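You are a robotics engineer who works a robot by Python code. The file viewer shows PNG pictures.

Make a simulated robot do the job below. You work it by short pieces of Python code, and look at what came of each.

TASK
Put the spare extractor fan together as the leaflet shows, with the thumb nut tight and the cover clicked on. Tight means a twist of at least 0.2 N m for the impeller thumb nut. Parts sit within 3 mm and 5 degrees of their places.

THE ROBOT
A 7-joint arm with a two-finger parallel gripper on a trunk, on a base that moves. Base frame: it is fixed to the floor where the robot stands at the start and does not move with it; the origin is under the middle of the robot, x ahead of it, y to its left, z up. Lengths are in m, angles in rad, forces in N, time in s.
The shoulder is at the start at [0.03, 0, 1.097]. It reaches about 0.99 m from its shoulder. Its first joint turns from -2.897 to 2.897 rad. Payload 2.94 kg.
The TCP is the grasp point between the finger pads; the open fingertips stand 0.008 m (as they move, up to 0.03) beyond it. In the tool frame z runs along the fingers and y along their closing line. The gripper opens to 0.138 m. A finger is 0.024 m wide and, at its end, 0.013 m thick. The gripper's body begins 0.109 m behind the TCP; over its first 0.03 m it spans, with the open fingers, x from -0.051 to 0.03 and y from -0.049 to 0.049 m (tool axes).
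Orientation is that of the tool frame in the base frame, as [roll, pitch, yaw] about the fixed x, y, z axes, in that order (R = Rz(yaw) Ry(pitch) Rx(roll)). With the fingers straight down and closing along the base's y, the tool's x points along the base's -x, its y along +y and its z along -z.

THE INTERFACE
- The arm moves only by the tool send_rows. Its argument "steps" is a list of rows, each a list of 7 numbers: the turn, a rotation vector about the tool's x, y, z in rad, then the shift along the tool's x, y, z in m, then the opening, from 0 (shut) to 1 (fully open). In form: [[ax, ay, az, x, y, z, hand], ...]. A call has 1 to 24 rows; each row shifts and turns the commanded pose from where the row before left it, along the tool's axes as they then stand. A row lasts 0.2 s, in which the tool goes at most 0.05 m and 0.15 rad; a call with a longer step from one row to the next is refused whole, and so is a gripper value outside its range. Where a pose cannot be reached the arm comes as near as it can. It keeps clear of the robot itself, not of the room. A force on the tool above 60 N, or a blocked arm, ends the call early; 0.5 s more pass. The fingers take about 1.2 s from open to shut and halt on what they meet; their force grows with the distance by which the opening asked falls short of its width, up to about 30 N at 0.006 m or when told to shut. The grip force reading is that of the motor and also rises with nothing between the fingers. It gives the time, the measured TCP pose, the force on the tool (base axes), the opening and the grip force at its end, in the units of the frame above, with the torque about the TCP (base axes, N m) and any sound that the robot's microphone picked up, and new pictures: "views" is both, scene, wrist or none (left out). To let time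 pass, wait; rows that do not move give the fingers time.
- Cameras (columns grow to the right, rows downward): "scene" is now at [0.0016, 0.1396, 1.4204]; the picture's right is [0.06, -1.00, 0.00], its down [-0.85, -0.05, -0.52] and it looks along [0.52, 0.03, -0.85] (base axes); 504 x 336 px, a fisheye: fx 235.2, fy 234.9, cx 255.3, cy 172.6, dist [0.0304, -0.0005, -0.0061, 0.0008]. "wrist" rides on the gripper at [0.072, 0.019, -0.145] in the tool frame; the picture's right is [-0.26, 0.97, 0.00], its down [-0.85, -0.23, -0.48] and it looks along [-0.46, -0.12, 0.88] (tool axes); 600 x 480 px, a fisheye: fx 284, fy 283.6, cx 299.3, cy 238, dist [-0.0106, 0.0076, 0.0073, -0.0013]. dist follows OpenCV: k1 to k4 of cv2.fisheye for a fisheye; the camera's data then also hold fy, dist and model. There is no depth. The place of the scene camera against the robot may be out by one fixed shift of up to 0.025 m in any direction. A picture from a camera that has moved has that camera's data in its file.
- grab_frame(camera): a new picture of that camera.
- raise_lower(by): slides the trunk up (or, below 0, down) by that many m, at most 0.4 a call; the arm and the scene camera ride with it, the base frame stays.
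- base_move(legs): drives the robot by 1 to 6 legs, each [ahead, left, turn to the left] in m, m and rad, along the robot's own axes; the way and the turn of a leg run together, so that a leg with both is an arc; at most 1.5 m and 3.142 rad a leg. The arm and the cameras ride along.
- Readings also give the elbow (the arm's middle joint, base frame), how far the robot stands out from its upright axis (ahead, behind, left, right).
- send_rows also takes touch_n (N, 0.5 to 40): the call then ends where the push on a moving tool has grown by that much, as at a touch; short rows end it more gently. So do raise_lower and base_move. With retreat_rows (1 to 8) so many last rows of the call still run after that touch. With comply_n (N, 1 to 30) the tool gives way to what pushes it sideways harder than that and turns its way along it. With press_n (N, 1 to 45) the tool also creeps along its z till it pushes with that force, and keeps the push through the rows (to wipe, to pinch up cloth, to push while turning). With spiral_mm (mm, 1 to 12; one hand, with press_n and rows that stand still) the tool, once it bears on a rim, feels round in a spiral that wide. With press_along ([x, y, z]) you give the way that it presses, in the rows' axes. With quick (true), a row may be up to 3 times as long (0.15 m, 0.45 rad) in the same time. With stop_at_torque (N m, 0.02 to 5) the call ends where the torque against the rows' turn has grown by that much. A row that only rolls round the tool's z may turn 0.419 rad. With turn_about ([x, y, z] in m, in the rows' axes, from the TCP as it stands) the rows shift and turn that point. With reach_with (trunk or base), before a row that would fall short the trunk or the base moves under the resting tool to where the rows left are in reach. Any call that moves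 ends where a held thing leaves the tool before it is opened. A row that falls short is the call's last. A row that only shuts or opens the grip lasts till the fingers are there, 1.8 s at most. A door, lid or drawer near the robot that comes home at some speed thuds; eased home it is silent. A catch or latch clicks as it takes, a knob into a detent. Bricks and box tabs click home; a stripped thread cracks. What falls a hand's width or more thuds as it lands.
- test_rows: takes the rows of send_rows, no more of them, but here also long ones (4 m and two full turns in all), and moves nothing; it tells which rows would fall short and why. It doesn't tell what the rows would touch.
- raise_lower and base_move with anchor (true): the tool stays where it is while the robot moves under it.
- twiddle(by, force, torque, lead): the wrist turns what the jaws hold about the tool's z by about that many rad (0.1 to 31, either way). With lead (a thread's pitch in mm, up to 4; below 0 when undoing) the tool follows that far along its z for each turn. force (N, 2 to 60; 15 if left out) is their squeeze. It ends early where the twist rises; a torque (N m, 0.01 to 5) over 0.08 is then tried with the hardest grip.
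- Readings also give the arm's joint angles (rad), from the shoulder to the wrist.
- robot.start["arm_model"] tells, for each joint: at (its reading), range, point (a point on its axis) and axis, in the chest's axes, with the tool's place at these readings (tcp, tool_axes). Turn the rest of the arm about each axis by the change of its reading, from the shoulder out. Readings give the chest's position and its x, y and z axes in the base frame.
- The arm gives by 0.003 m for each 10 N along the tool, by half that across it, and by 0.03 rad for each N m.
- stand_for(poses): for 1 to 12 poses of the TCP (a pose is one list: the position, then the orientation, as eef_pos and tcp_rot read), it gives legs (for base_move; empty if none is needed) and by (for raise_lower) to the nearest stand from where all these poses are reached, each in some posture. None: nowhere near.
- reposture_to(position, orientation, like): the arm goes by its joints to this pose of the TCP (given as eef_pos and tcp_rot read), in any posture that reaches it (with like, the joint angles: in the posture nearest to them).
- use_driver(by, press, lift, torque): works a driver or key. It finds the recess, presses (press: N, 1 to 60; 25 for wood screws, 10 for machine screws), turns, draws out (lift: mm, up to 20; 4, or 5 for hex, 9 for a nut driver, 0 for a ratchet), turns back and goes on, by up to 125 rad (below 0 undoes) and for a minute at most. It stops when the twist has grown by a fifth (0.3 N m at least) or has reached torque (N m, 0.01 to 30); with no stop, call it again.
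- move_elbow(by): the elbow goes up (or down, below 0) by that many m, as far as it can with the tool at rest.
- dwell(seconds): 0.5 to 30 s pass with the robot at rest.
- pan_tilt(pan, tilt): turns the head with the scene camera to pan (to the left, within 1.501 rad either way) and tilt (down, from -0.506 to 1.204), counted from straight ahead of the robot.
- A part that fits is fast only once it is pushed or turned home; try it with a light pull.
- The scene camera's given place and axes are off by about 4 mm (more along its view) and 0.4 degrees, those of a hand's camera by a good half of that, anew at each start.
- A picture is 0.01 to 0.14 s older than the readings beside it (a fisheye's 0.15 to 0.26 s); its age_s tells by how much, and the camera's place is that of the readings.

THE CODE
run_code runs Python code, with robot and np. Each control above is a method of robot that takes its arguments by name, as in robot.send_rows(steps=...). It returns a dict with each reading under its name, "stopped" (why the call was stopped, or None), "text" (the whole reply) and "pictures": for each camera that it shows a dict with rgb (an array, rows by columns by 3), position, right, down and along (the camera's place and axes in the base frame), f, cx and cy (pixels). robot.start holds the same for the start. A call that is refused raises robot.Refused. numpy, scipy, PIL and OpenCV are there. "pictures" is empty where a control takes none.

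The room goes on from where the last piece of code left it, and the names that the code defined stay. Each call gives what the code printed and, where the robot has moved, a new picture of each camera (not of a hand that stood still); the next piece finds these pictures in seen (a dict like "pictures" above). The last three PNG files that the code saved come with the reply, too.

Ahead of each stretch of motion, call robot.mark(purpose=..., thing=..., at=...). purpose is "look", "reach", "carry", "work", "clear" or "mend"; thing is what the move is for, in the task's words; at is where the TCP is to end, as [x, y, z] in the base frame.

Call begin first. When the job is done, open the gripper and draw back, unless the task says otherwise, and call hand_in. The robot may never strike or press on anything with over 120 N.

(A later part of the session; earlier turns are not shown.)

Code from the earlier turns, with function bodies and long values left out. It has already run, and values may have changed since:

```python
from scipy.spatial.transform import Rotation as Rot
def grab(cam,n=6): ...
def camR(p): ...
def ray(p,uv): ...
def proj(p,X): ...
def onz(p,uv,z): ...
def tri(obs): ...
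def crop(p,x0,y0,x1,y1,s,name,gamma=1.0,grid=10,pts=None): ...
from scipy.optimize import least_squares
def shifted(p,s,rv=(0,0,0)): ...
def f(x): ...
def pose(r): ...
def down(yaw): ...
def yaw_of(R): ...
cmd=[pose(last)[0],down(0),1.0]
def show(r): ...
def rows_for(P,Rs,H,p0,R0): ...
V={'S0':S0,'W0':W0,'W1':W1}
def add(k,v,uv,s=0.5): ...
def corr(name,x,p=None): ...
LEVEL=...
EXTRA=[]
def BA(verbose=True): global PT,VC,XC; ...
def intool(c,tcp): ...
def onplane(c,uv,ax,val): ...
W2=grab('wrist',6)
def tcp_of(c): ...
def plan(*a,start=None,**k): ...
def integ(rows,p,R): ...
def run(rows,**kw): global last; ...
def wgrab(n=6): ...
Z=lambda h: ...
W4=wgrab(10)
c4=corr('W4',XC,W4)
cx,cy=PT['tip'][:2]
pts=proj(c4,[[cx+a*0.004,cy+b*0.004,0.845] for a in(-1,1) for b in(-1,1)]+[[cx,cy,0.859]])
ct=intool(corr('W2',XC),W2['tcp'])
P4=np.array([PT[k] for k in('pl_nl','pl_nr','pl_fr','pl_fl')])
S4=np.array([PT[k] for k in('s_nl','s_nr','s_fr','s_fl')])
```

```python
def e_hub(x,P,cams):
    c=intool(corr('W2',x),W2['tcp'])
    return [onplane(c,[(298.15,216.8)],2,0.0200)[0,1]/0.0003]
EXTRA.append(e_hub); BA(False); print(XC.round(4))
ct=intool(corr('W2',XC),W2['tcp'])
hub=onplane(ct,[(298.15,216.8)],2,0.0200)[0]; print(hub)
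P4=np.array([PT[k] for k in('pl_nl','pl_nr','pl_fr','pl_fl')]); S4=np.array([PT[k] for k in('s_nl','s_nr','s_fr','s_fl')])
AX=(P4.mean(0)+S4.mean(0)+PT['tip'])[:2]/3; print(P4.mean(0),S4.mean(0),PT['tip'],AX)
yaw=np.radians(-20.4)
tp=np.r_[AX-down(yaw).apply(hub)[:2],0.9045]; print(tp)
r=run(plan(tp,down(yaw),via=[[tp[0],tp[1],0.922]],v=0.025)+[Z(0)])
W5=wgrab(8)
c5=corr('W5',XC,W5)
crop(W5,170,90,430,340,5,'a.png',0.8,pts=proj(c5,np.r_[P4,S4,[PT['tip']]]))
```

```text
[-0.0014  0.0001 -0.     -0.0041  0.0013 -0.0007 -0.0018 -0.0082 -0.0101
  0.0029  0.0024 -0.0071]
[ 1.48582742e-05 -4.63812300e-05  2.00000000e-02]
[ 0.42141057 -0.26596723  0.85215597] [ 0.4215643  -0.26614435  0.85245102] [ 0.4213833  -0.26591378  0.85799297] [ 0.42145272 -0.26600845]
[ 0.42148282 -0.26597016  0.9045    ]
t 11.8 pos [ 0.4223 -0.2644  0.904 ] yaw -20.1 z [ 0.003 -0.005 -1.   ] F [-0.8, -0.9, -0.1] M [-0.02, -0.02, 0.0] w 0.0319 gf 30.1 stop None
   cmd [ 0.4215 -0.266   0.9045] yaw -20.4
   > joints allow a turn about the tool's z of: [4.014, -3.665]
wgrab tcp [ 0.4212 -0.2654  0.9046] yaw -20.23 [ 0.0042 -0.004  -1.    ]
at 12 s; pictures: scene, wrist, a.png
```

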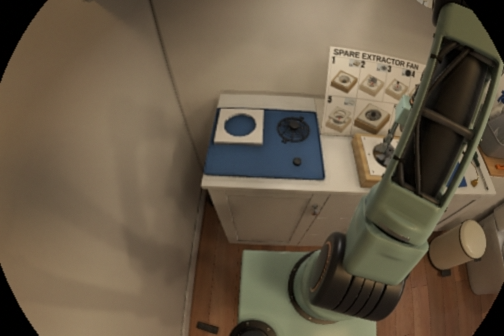

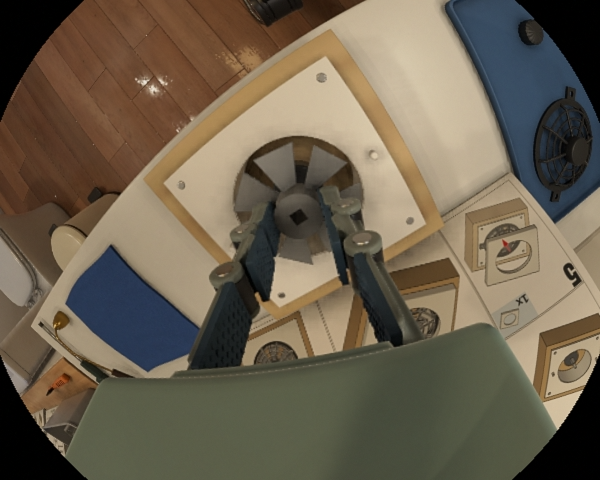

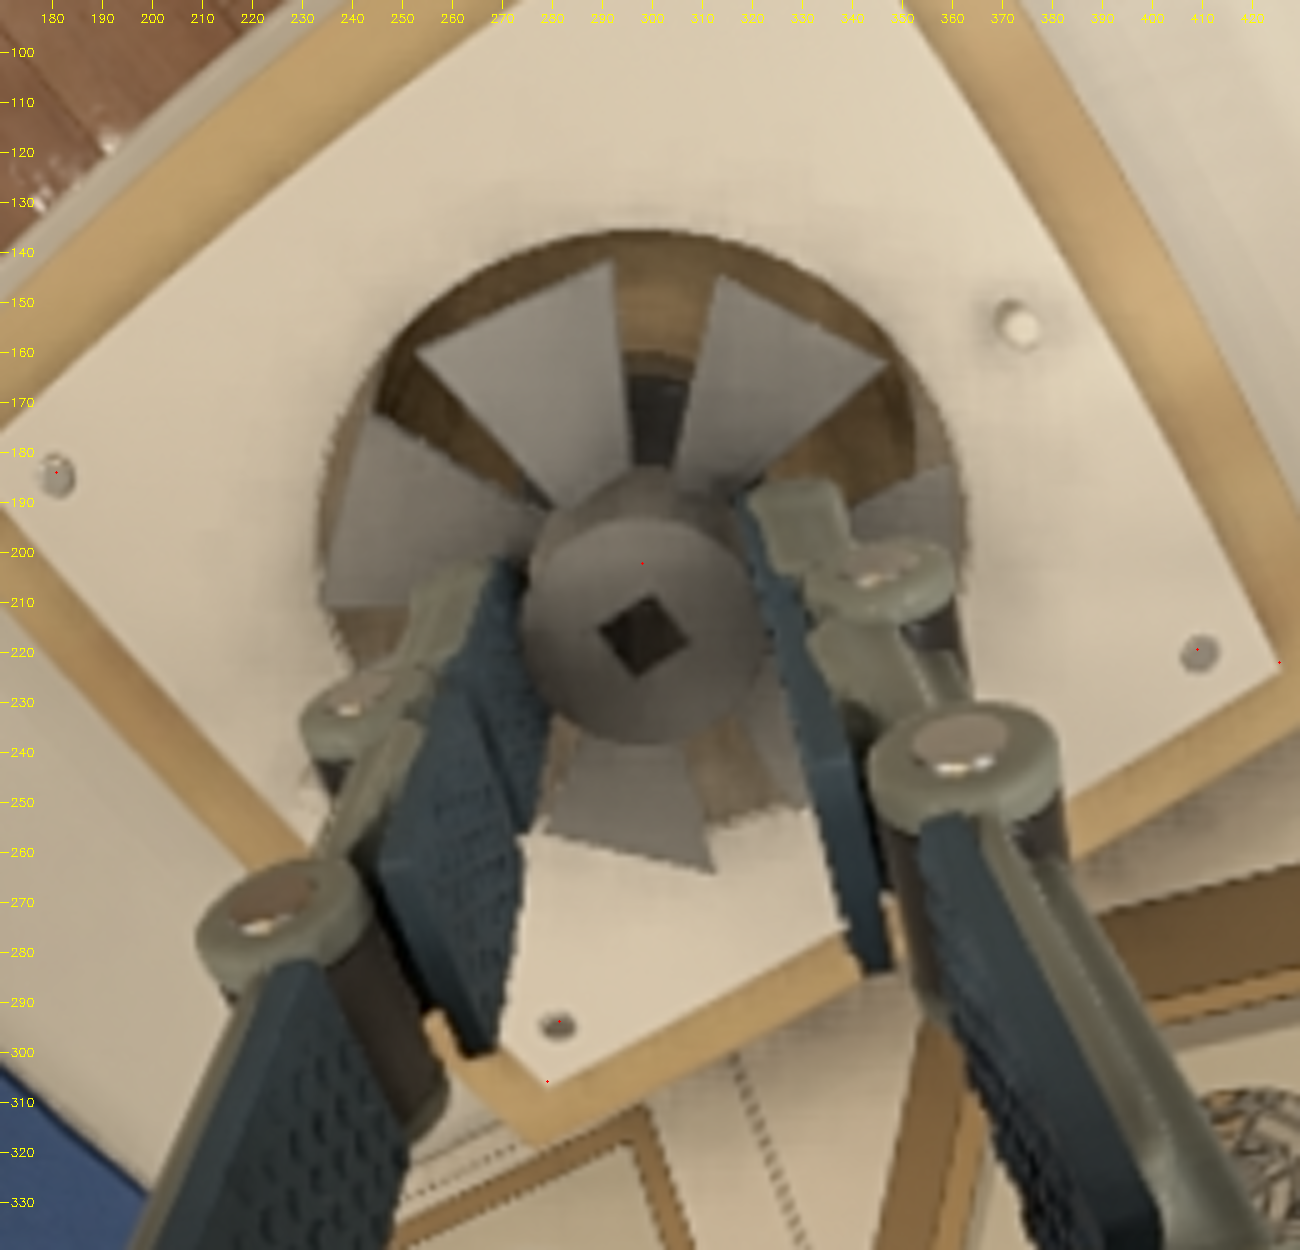

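```python
def blob(p,uv,r=8,dark=True):
    g=p['frgb'].mean(2); u,v=uv
    for it in range(3):
        x0,y0=int(round(u))-r,int(round(v))-r
        c=g[y0:y0+2*r+1,x0:x0+2*r+1]; yy,xx=np.mgrid[y0:y0+2*r+1,x0:x0+2*r+1]
        rr=np.hypot(xx-u,yy-v); bg=np.median(c[(rr>r-1.5)&(rr<=r)])
        d=(bg-c) if dark else (c-bg); d=np.clip(d/ (0.6*d[rr<r-1].max()),0,1); d[d<0.25]=0; d[rr>r-1]=0
        u,v=(d*xx).sum()/d.sum(),(d*yy).sum()/d.sum()
    return np.array([u,v])
def housing_in(Wn,names=('s_nl','s_nr','s_fr','s_fl')):
    c=corr('W',XC,Wn); uv=[blob(Wn,proj(c,PT[k])[0]) for k in names]
    q=onz(c,uv,0.8526); print(np.round(uv,1).tolist()); print((q-np.array([PT[k] for k in names])).round(4))
    return uv,q
uv,q=housing_in(W5)
p,R=W5['tcp']; print('axis',q.mean(0),'hub bottom',p+R.apply([0,0,0.0415]),'side',[np.linalg.norm(q[i]-q[i-1]).round(4) for i in range(4)])
crop(W5,440,160,600,430,5,'a.png',1.0)
```

```text
[[320.9, 77.2], [181.2, 184.9], [281.2, 294.9], [409.6, 220.5]]
[[ 0.0005 -0.0003  0.0001]
 [ 0.0009 -0.0002  0.0001]
 [ 0.0009 -0.0009  0.0002]
 [ 0.0012  0.      0.0001]]
axis [ 0.42244737 -0.26648114  0.8526    ] hub bottom [ 0.42136561 -0.26555638  0.86313154] side [np.float64(0.1287), np.float64(0.1284), np.float64(0.1282), np.float64(0.1287)]
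at 12 s; pictures: a.png
```

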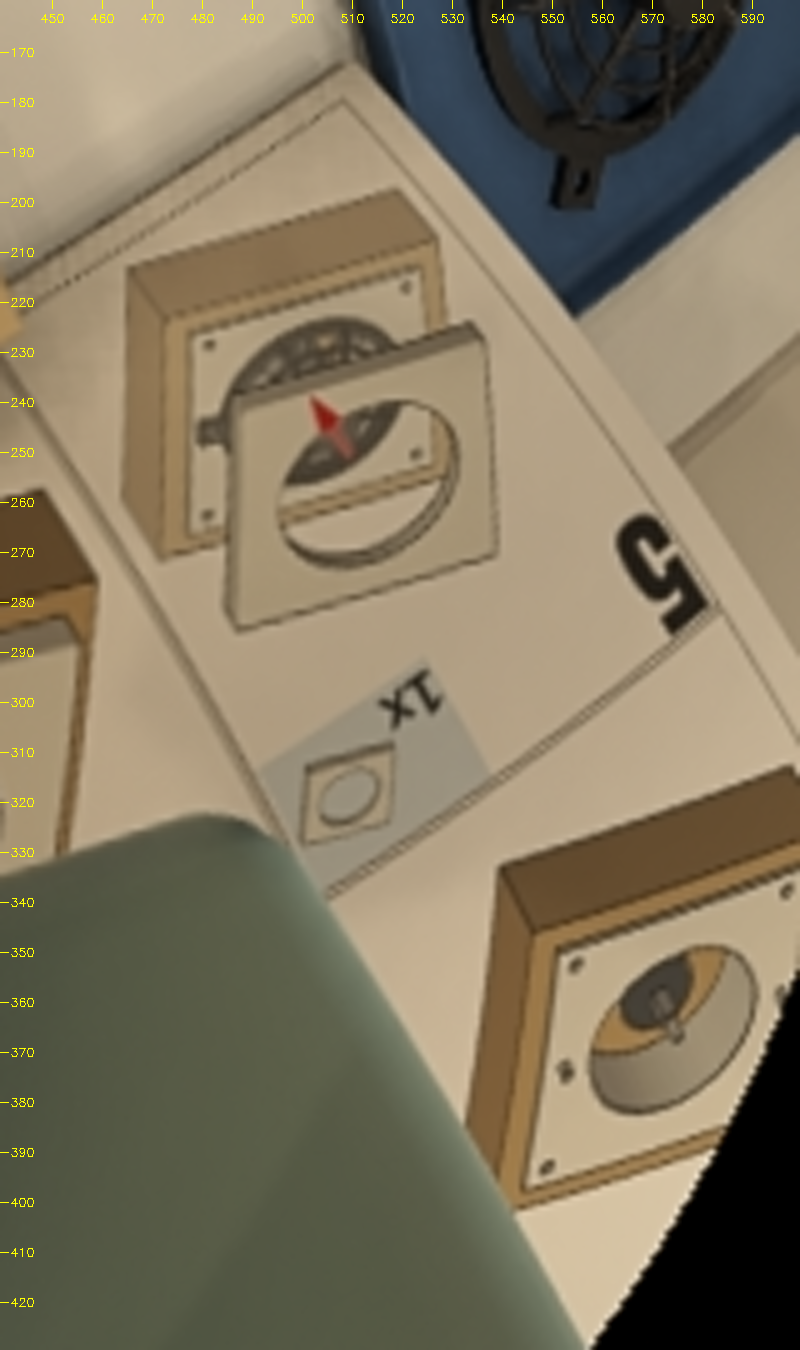

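```python
W5=wgrab(4); uv,q=housing_in(W5); p,R=W5['tcp']; off=q.mean(0)-(p+R.apply([0,0,0.0415])); print(off)
t0=cmd[0].copy(); t0[:2]+=0.75*off[:2]
Ps=[np.r_[t0[:2],z] for z in list(np.arange(0.9015,0.860,-0.004))]
rows=rows_for(Ps,[cmd[1]]*len(Ps),[0]*len(Ps),cmd[0],cmd[1])
r=run(rows,touch_n=6)
W6=wgrab(6); crop(W6,170,90,430,340,5,'a.png',0.7)
```

```text
wgrab tcp [ 0.4212 -0.2654  0.9046] yaw -20.23 [ 0.0042 -0.004  -1.    ]
[[320.9, 77.2], [181.2, 184.9], [281.2, 294.9], [409.6, 220.5]]
[[ 0.0005 -0.0003  0.0001]
 [ 0.0009 -0.0001  0.0001]
 [ 0.0009 -0.0009  0.0002]
 [ 0.0012  0.      0.0001]]
[ 0.00108261 -0.00092448 -0.01053154]
t 14.6 pos [ 0.4205 -0.2674  0.8704] yaw -20.1 z [-0.002  0.    -1.   ] F [-1.9, 0.3, 0.5] M [0.04, 0.06, 0.0] w 0.0319 gf 29.7 stop stopped in row 11: the force on the tool changed by as much as was asked; the commanded pose now lies on the row's line, as far along as the tool got
   cmd [ 0.4205 -0.2674  0.8704] yaw -20.1
   > joints allow a turn about the tool's z of: [4.014, -3.665]
   > stopped in row 11: the force on the tool changed by as much as was asked; the commanded pose now lies on the row's line, as far along as the tool got
wgrab tcp [ 0.4222 -0.2671  0.8705] yaw -20.13 [-1.e-04 -9.e-04 -1.e+00]
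at 15 s; pictures: scene, wrist, a.png
```

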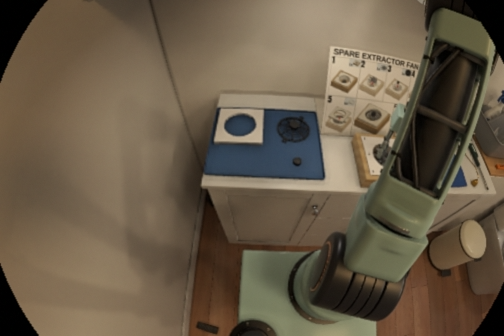

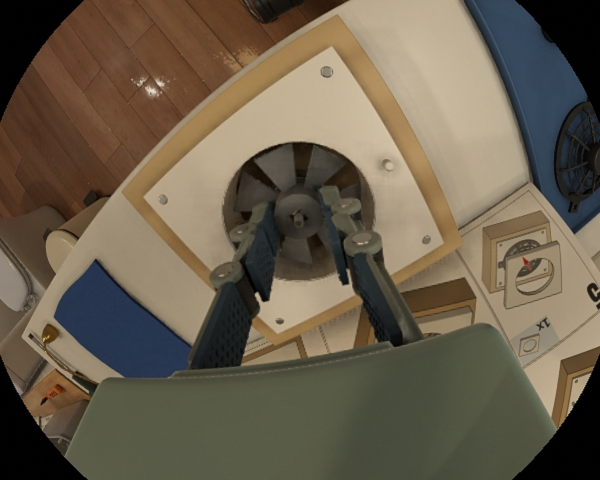

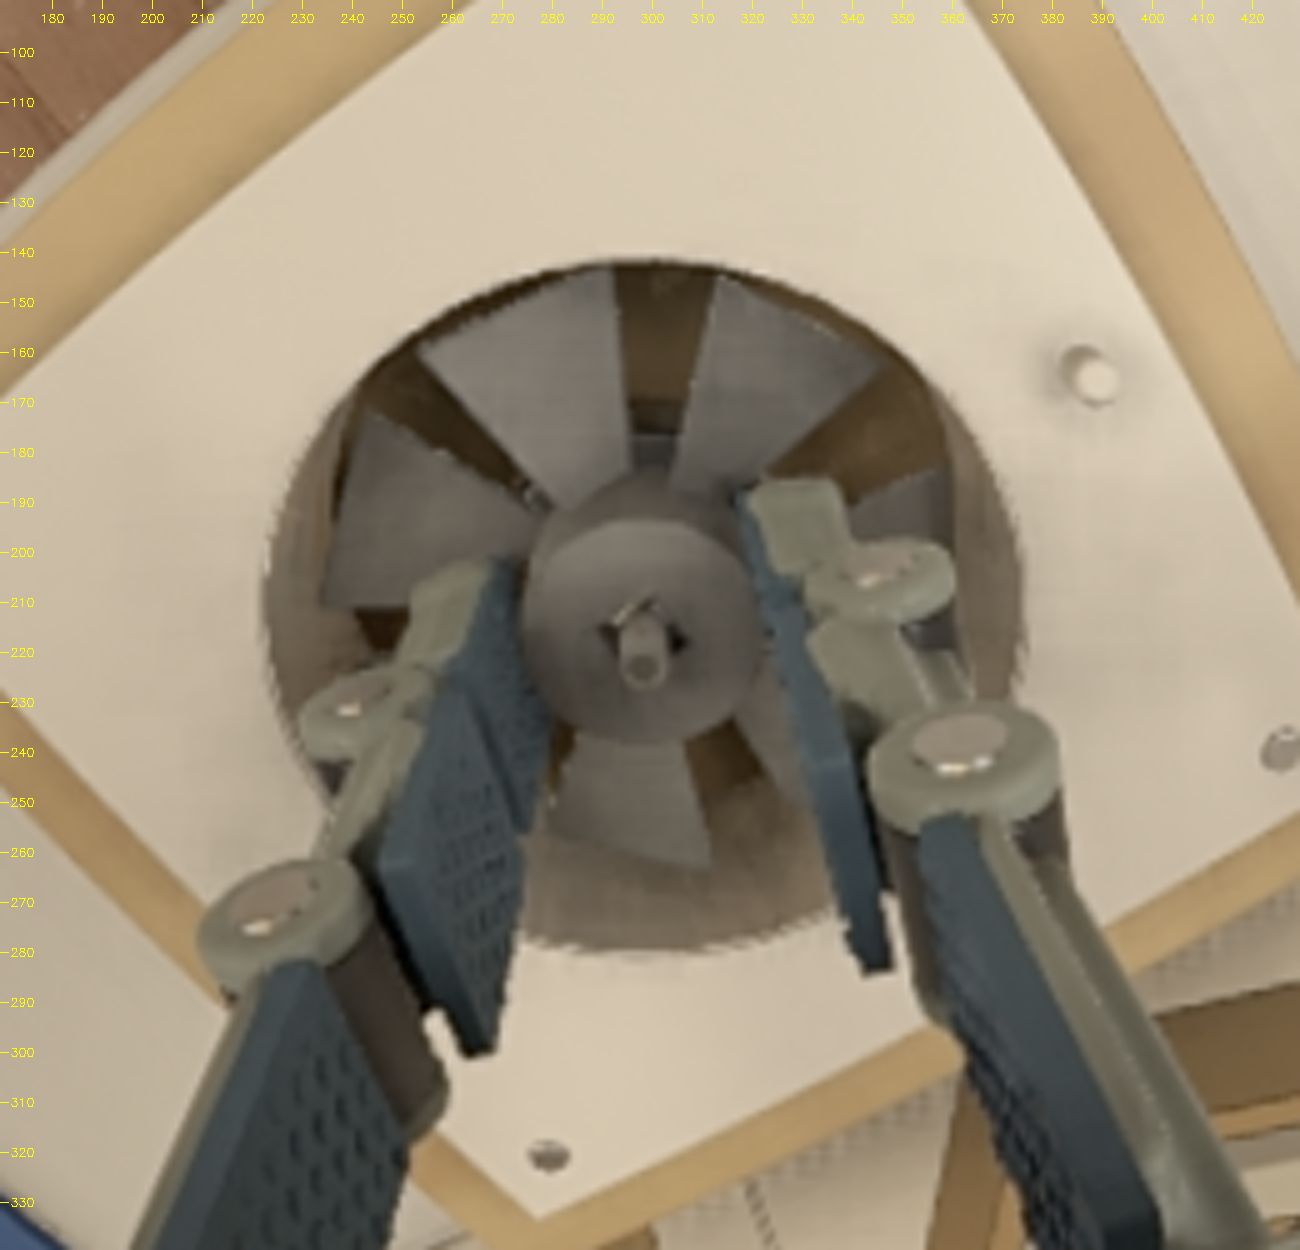

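```python
AXm=np.array([0.4220,-0.2662])
def z_on_axis(c,uv,ax):
    zs=np.linspace(0.79,0.88,901); e=np.linalg.norm(proj(c,np.c_[np.tile(ax,(901,1)),zs])-np.array(uv),axis=1); return zs[e.argmin()].round(4),e.min().round(2)
ax=PT['tip'][:2]
print('motor top',z_on_axis(VC['W0'],(312.2,259.6),ax),'shoulder W1',z_on_axis(VC['W1'],(24.0,288.7),ax),'tip',z_on_axis(VC['W1'],(18.4,293.8),ax))
def circ(c,z,r,ax=ax,n=72):
    a=np.linspace(0,2*np.pi,n,endpoint=False); return proj(c,np.c_[ax[0]+r*np.cos(a),ax[1]+r*np.sin(a),np.full(n,z)])
def fitc(c,uvs,ax):
    o=least_squares(lambda x:np.linalg.norm(onz(c,uvs,x[0])[:,:2]-ax,axis=1)-x[1],[0.825,0.018]); return o.x.round(4),o.fun.round(4)
print(fitc(VC['W0'],[(312,249),(300,258),(324.6,257.5),(305,268),(320,268.3),(303,252),(321.5,251.5)],ax))
print(fitc(VC['W4'],[(210.5,223),(212,217),(217,211),(227,207.2),(232,207.3),(213,232),(217,237.8),(246.5,216),(230,245)],ax))
crop(W6,280,198,318,236,24,'a.png',0.7,grid=5)
crop(W4,200,195,260,255,16,'b.png',0.6,grid=5,pts=np.r_[circ(VC['W4'],0.8285,0.018)])
```

```text
motor top (np.float64(0.8256), np.float64(0.23)) shoulder W1 (np.float64(0.8442), np.float64(0.08)) tip (np.float64(0.8572), np.float64(0.42))
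(array([0.826 , 0.0206]), array([-0.0004, -0.0002, -0.0006, -0.0005,  0.0007,  0.0007,  0.0003]))
(array([0.8257, 0.0199]), array([ 0.0002,  0.0002,  0.    ,  0.    ,  0.0001, -0.0005, -0.0004,
       -0.0002,  0.0007]))
at 15 s; pictures: a.png, b.png
```

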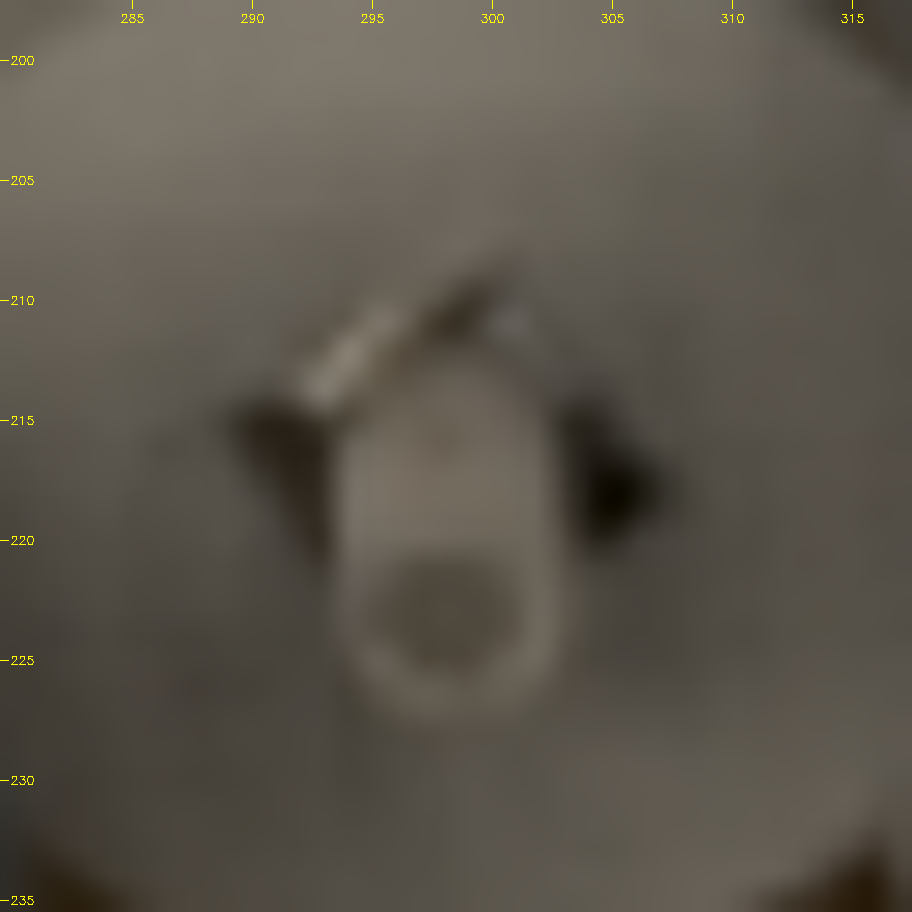

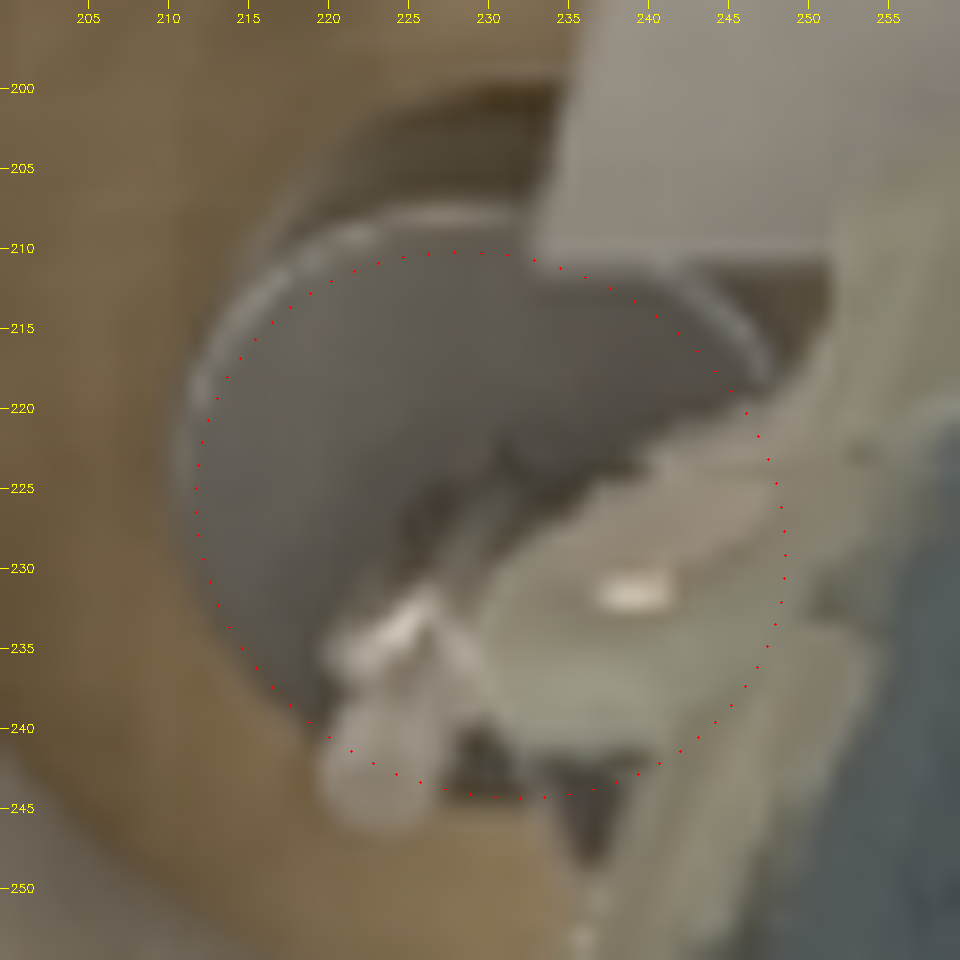

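```python
robot.mark(purpose='work',thing='impeller',at=[0.422,-0.2665,0.868])
r=run([Z(0)]*6,press_n=10)
print(r['text'])
W7=wgrab(6); crop(W7,220,130,380,290,7,'a.png',0.7)
ct=intool(corr('W2',XC),W2['tcp'])
for z in (0.010,0.012,0.014): print(onplane(ct,[(298.2,223)],2,z))
```

```text
t 15.9 pos [ 0.4204 -0.2675  0.8704] yaw -20.1 z [ 0.     0.001 -1.   ] F [-4.1, 0.9, 9.4] M [0.03, 0.14, 0.0] w 0.0319 gf 29.6 stop None
   cmd [ 0.4204 -0.2675  0.8704] yaw -20.1
   > mean force: [-3.63, 0.91, 8.65]
   > joints allow a turn about the tool's z of: [4.014, -3.665]
clock: 15.9
eef_pos: [0.4204, -0.2675, 0.8704]
tcp_rot: [3.141, 0.0, 2.79]
wrist_force: [-4.1, 0.9, 9.4]
mean force: [-3.63, 0.91, 8.65]
moment: [0.03, 0.14, 0.0]
gripper_width: 0.0319
grip_force: 29.6
joint angles: [0.321, 0.581, -0.346, 1.873, 0.279, 0.737, -0.471]
elbow: [0.2399, -0.0822, 1.3798]
joints allow a turn about the tool's z of: [4.014, -3.665]
trunk travel left (down, up): [-0.316, 0.137]
robot x, y, heading: [-0.0017, -0.0007, -0.002]
stands out: [0.475, 0.283, 0.283, 0.321]
chest position: [-0.0005, 0.0013, 1.0962]
chest axes: [[1.0, 0.0, 0.001], [0.0, 1.0, -0.0005], [-0.001, 0.0005, 1.0]]
head pan, tilt: [0.056, 1.025]
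wgrab tcp [ 0.4221 -0.2671  0.8705] yaw -20.12 [ 1.e-03 -9.e-04 -1.e+00]
[[3.33167246e-04 7.71043027e-05 1.00000000e-02]]
[[-0.00057336 -0.00017175  0.012     ]]
[[-0.00147988 -0.0004206   0.014     ]]
at 16 s; pictures: scene, wrist, a.png
```

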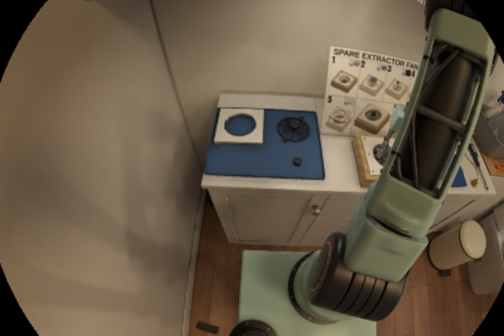

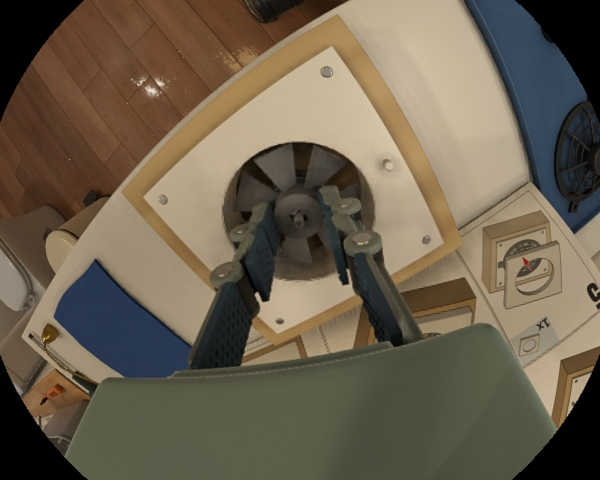

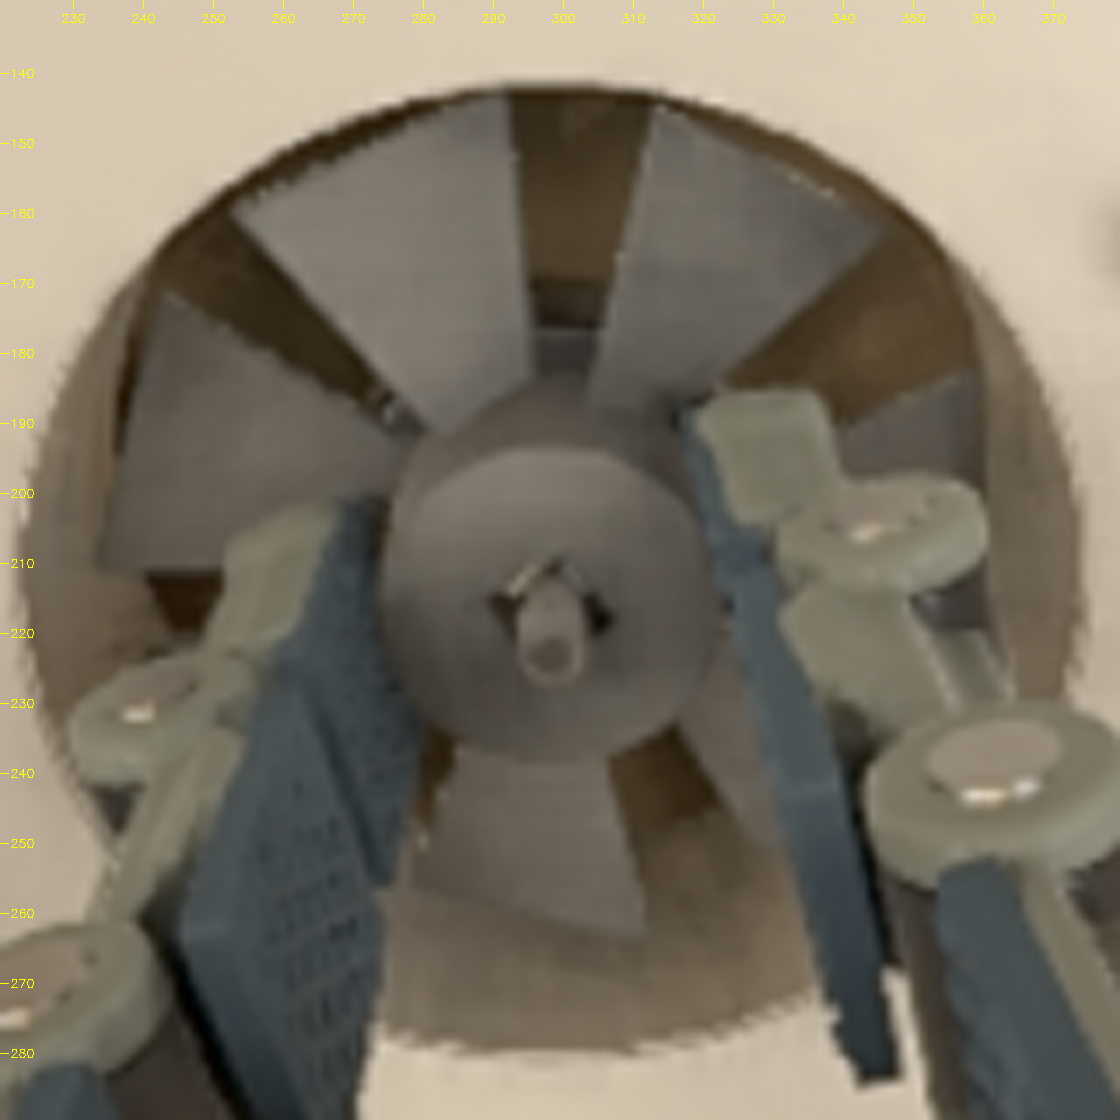

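```python
SD=0.064
def pnp_housing(Wn,names=('s_nl','s_nr','s_fr','s_fl'),r=9):
    c=corr('W',XC,Wn); uv=np.array([blob(Wn,proj(c,PT[k])[0],r) for k in names])
    M={'s_nl':(-1,1),'s_nr':(-1,-1),'s_fr':(1,-1),'s_fl':(1,1)}; L=np.array([[M[k][0]*SD,M[k][1]*SD,0] for k in names])
    o=least_squares(lambda x:(proj(c,Rot.from_euler('z',x[3]).apply(L)+x[:3])-uv).ravel(),[0.422,-0.266,0.8526,0],x_scale=0.001)
    print('screws centre',o.x[:3].round(4),'yaw %.2f'%np.degrees(o.x[3]),'res',o.fun.round(1)); return o.x
for Wn in (W5,W7):
    h=pnp_housing(Wn); print('  tcp rel',(Wn['tcp'][0]-h[:3]).round(4))
print(onplane(ct,[(269.8,200.7),(317,189)],0,0.012))
print(PT['nut'])
for n,uvs in (('W2',[(140.5,240),(143,232),(150,229),(158,230.3),(166,237.5),(169.3,247),(165,255),(158,257.3),(149,254.3),(143,247.5)]),('W1',[(163,217),(166,210.5),(173,207.3),(181,209.5),(186.8,217),(186,226),(177,231.3),(168,228.5)]),('W4',[(463.8,54),(466,47),(473,44.2),(481,48),(485.3,58),(483,67),(476,70),(467,65)])):
    for z in (0.812,0.8145):
        q=onz(VC[n],uvs,z); o=least_squares(lambda x:np.linalg.norm(q[:,:2]-x[:2],axis=1)-x[2],[0.41,0.024,0.012]); print(n,z,o.x.round(4))
for z in (0.802,0.803): print('nut bottom',np.linalg.norm(onz(VC['W2'],[(156,222.5),(165,224.8),(171.5,231),(174.3,239)],z)[:,:2]-PT['nut'][:2],axis=1).round(4))
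print('leaflet',tri([(VC['W0'],(425.3,275.5)),(VC['W4'],(449.8,199.5))]), tri([(VC['S0'],(329,98.5)),(VC['W4'],(502,307))]))
```

```text
screws centre [ 0.4222 -0.2663  0.8534] yaw -0.08 res [ 0.1  0.2 -0.3 -0.1  0.2 -0.  -0.1 -0. ]
  tcp rel [-0.001   0.0009  0.0512]
screws centre [ 0.4224 -0.2671  0.8529] yaw -0.01 res [ 0.2  0.2 -0.4 -0.   0.3 -0.  -0.2 -0.1]
  tcp rel [-0.0003  0.      0.0176]
[[ 0.012      -0.01612687  0.02987359]
 [ 0.012       0.0157881   0.02885204]]
[0.41073202 0.02427083 0.81236612]
W2 0.812 [0.4105 0.0238 0.0132]
W2 0.8145 [0.4095 0.0257 0.013 ]
W1 0.812 [0.4111 0.0238 0.0132]
W1 0.8145 [0.4104 0.0253 0.0131]
W4 0.812 [0.4108 0.025  0.0132]
W4 0.8145 [0.4103 0.0233 0.0131]
nut bottom [0.0139 0.0139 0.0138 0.0134]
nut bottom [0.0144 0.0146 0.0145 0.0139]
leaflet (array([ 0.54221875, -0.06228899,  0.79111156]), [array([ 0.09, -0.04]), array([-0.13,  0.13])]) (array([ 0.59933674, -0.08160536,  0.91060156]), [array([-0.,  0.]), array([0.  , 0.01])])
at 16 s; pictures: none, as the robot has not moved
```

```python
robot.mark(purpose='clear',thing='impeller',at=[0.422,-0.267,0.91])
h=0.046/0.138
rows=[Z(h)]+rows_for([cmd[0]+[0,0,0.012],cmd[0]+[0,0,0.032]],[cmd[1]]*2,[h]*2,cmd[0],cmd[1])
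r=run(rows)
W8=wgrab(6); crop(W8,200,100,400,300,6,'a.png',0.7)
```

```text
t 17.2 pos [ 0.4231 -0.2661  0.8981] yaw -20.3 z [ 0.004 -0.002 -1.   ] F [-0.2, -0.1, 0.2] M [0.01, -0.02, -0.01] w 0.0455 gf 0.1 stop None
   cmd [ 0.4204 -0.2675  0.9024] yaw -20.1
   > joints allow a turn about the tool's z of: [4.014, -3.665]
wgrab tcp [ 0.4232 -0.2667  0.8986] yaw -20.09 [ 0.0013 -0.0019 -1.    ]
at 17 s; pictures: scene, wrist, a.png
```

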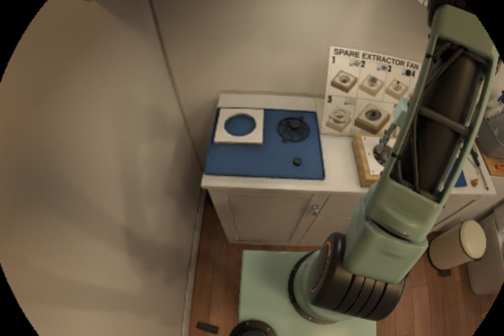

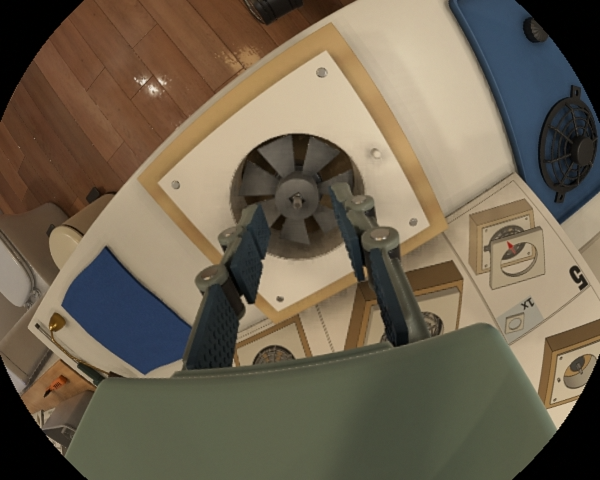

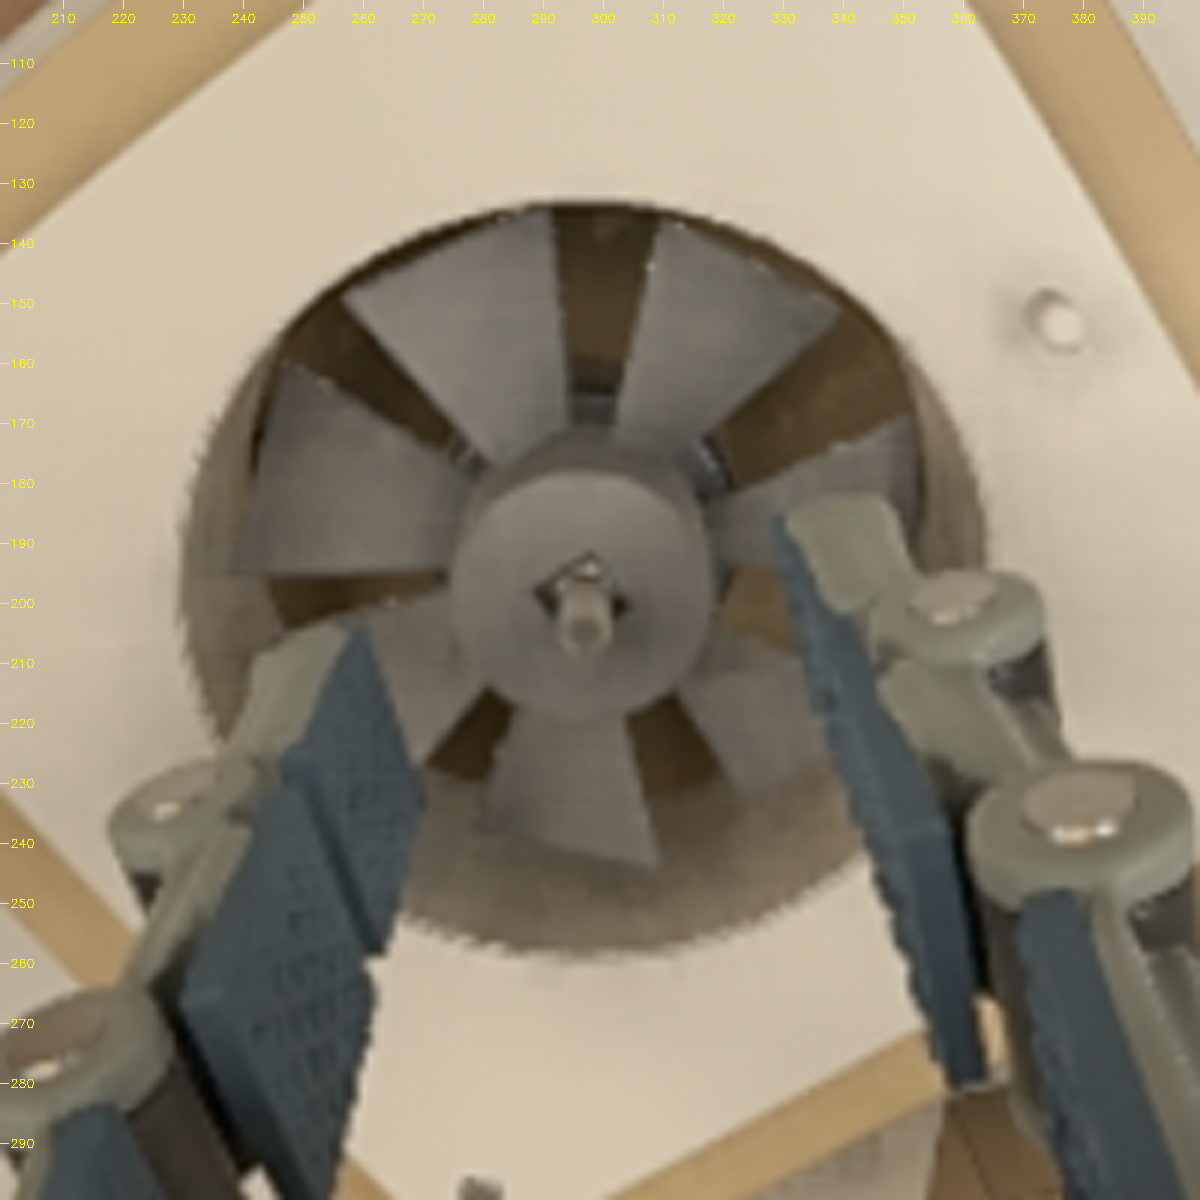

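```python
h8=pnp_housing(W8); c8=corr('W',XC,W8)
print('hub top z',z_on_axis(c8,(296.4,198.8),h8[:2]),'tip',z_on_axis(c8,(296.8,204.2),h8[:2]))
cmd[0]=np.array([0.4224,-0.2667,0.8992]); cmd[1]=down(np.radians(-20.4))
robot.mark(purpose='reach',thing='impeller thumb nut',at=[0.4105,0.0243,0.8335])
r=run(plan([0.4105,0.0243,0.853],down(np.radians(-20.4)),0.046/0.138,via=[[0.42,-0.25,0.93],[0.4105,0.024,0.94]])+[Z(0.046/0.138)])
W9=wgrab(6); c9=corr('W',XC,W9)
crop(W9,240,160,360,260,10,'a.png',0.6,pts=np.r_[circ(c9,0.8125,0.013,np.array([0.4105,0.0243]),36)])
```

```text
screws centre [ 0.4212 -0.2665  0.8557] yaw -0.05 res [ 0.   0.1 -0.2 -0.1  0.2 -0.  -0.1 -0. ]
hub top z (np.float64(0.8505), np.float64(0.59)) tip (np.float64(0.8612), np.float64(0.12))
t 19.8 pos [0.4102 0.0267 0.8527] yaw -20.3 z [ 0.002 -0.003 -1.   ] F [-0.3, -0.4, -0.1] M [-0.03, 0.0, -0.03] w 0.0455 gf 0.0 stop None
   cmd [0.4105 0.0243 0.853 ] yaw -20.4
   > joints allow a turn about the tool's z of: [3.491, -4.363]
wgrab tcp [0.4108 0.0258 0.8544] yaw -20.15 [-1.0e-04 -1.9e-03 -1.0e+00]
at 20 s; pictures: scene, wrist, a.png
```

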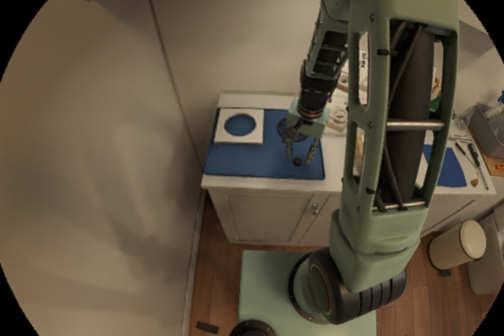

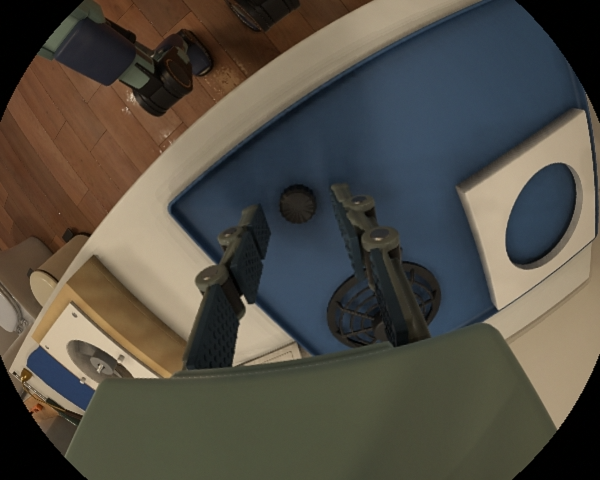

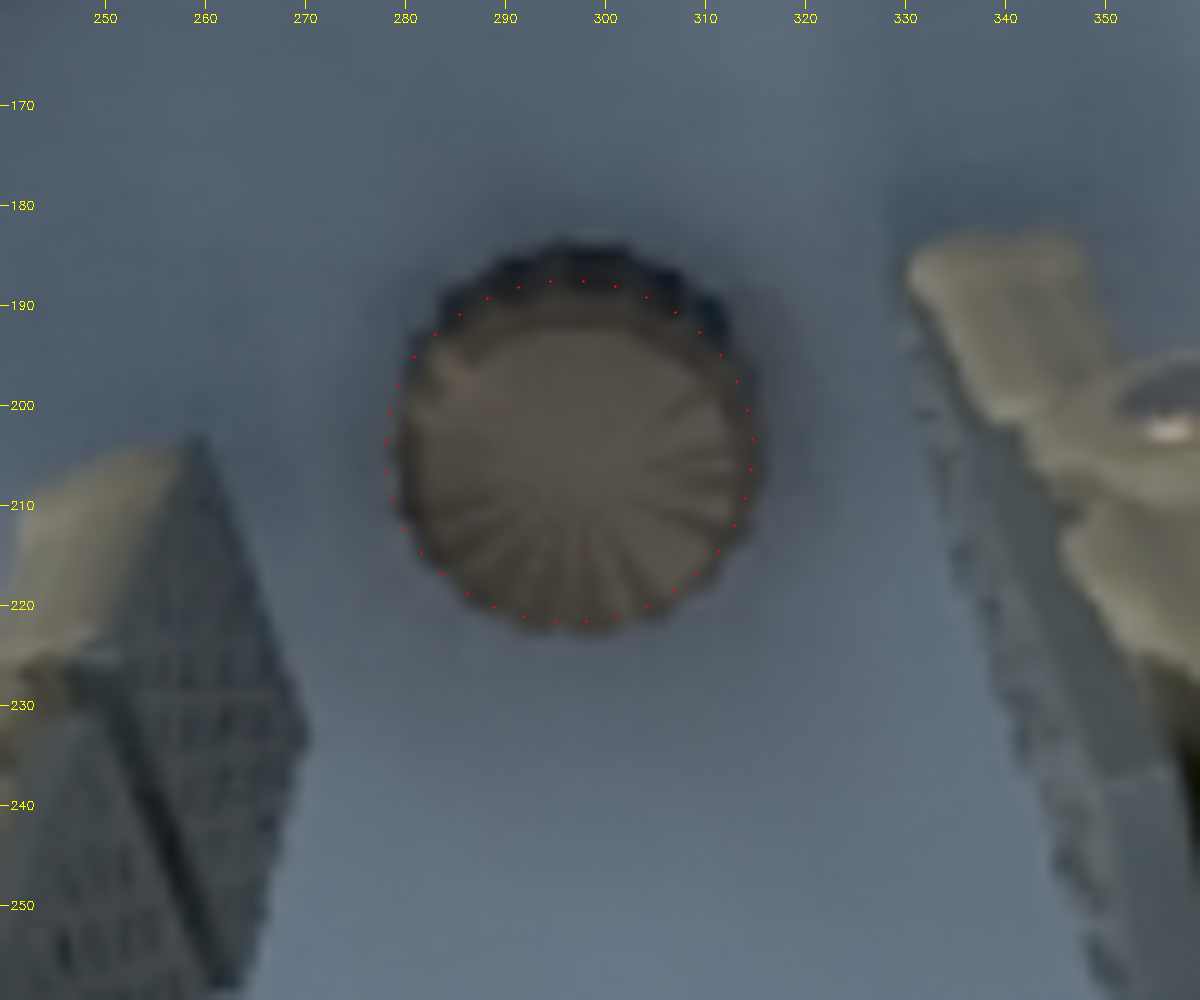

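```python
nc=onz(c9,[(297.6,205.7)],0.8125)[0]; print(nc)
rows=plan([nc[0],nc[1]-0.0007,0.8340],cmd[1],0.037/0.138,n=4)+[Z(0.037/0.138),Z(0)]
r=run(rows)
W10=wgrab(6); c10=corr('W',XC,W10)
crop(W10,240,160,360,260,10,'a.png',0.6)
```

```text
[0.41146012 0.02471637 0.8125    ]
t 21.7 pos [0.4113 0.0262 0.8333] yaw -20.2 z [-0.001 -0.001 -1.   ] F [-0.3, -0.5, -0.3] M [0.0, -0.01, 0.04] w 0.0252 gf 30.1 stop None
   cmd [0.4115 0.024  0.834 ] yaw -20.4
   > mean force: [-0.13, -0.02, -0.12]
   > joints allow a turn about the tool's z of: [3.665, -4.363]
wgrab tcp [0.4122 0.025  0.8348] yaw -20.06 [-0.0011 -0.0031 -1.    ]
at 22 s; pictures: scene, wrist, a.png
```

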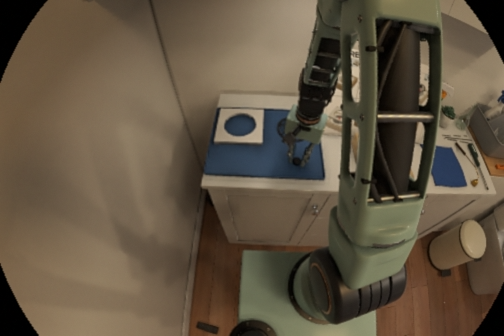

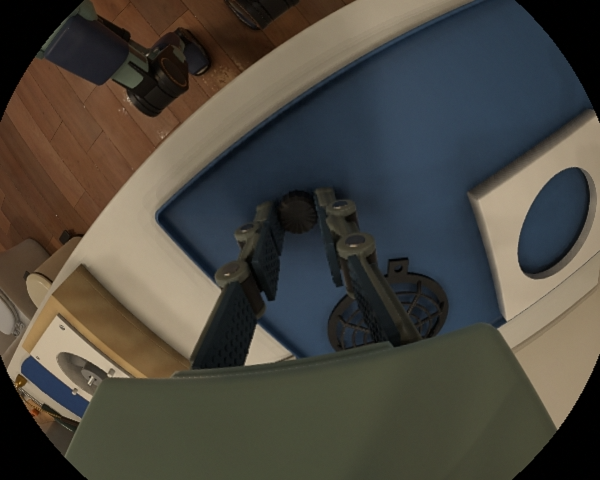

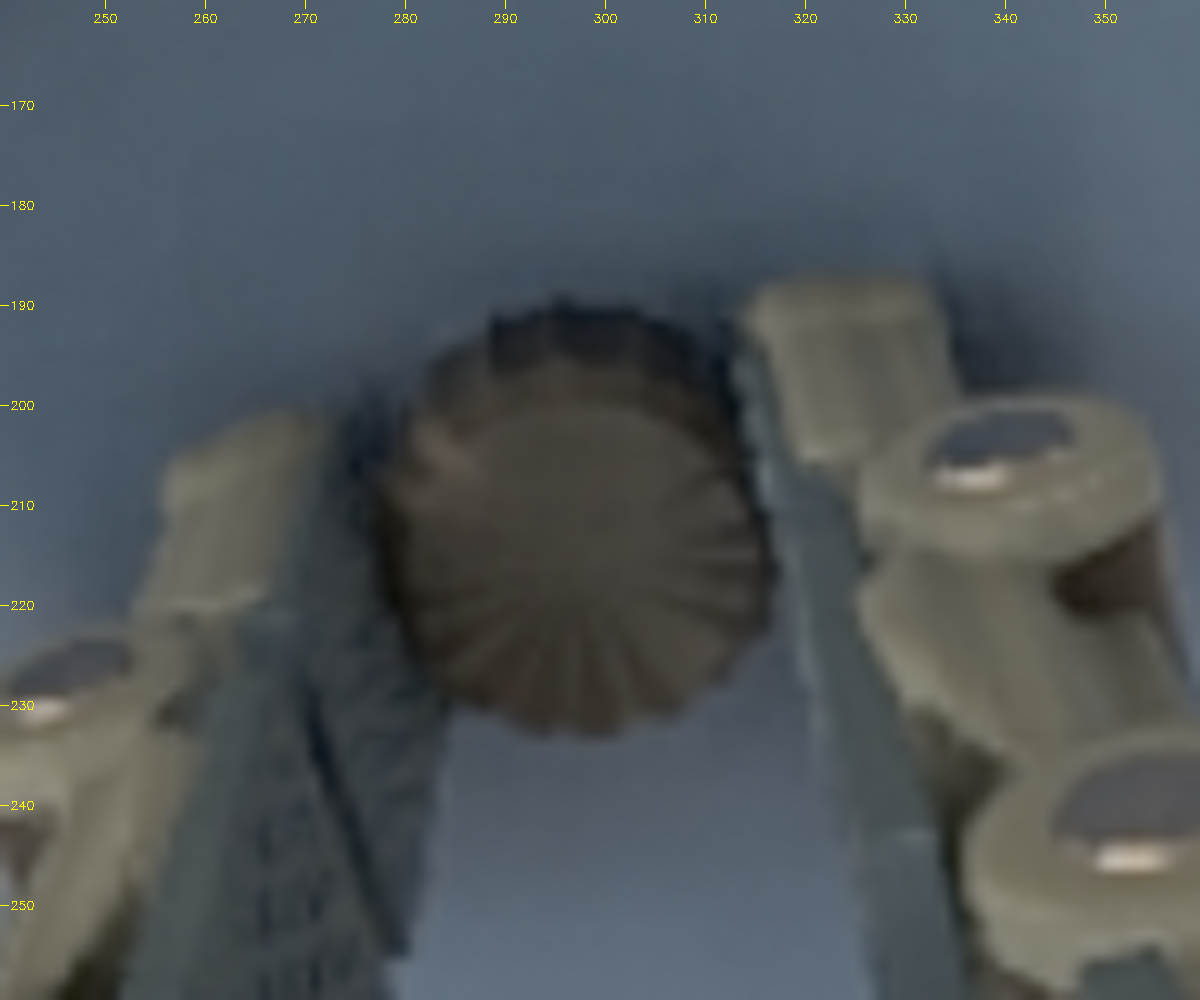

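```python
nt=onplane(ct,[(297.5,214.5)],2,0.0220)[0]; print('nut in tool',nt)
yaw=np.radians(-20.4)
tp=np.r_[np.array([0.4222,-0.2668])-down(yaw).apply(nt)[:2],0.897]; print(tp)
robot.mark(purpose='carry',thing='impeller thumb nut',at=[0.4222,-0.2668,0.89])
r=run(plan(tp,down(yaw),via=[[0.4115,0.024,0.95],[0.422,-0.24,0.955]])+[Z(0),Z(0)])
W11=wgrab(6); c11=corr('W',XC,W11); h=pnp_housing(W11)
p,R=W11['tcp']; nb=p+R.apply([nt[0],nt[1],0.0325]); print('nut bottom',nb,'offset',h[:3]-nb)
crop(W11,220,130,380,290,7,'a.png',0.6)
```

```text
nut in tool [ 0.00082744 -0.00025649  0.022     ]
[ 0.42306495 -0.26684802  0.897     ]
t 24.4 pos [ 0.4206 -0.2647  0.8937] yaw -20.2 z [-0.001 -0.001 -1.   ] F [0.3, 0.4, 0.3] M [0.03, 0.02, -0.01] w 0.0252 gf 29.7 stop None
   cmd [ 0.4231 -0.2668  0.897 ] yaw -20.4
   > mean force: [-0.08, -0.38, -0.02]
   > joints allow a turn about the tool's z of: [4.014, -3.665]
wgrab tcp [ 0.4221 -0.2649  0.895 ] yaw -20.04 [ 2.e-04 -2.e-03 -1.e+00]
screws centre [ 0.4223 -0.2665  0.8525] yaw -0.58 res [ 0.   0.2 -0.7 -1.9  2.5  2.  -1.9 -0.1]
nut bottom [ 0.4212009  -0.26492447  0.8625011 ] offset [ 0.00109014 -0.0015903  -0.00997867]
at 24 s; pictures: scene, wrist, a.png
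```

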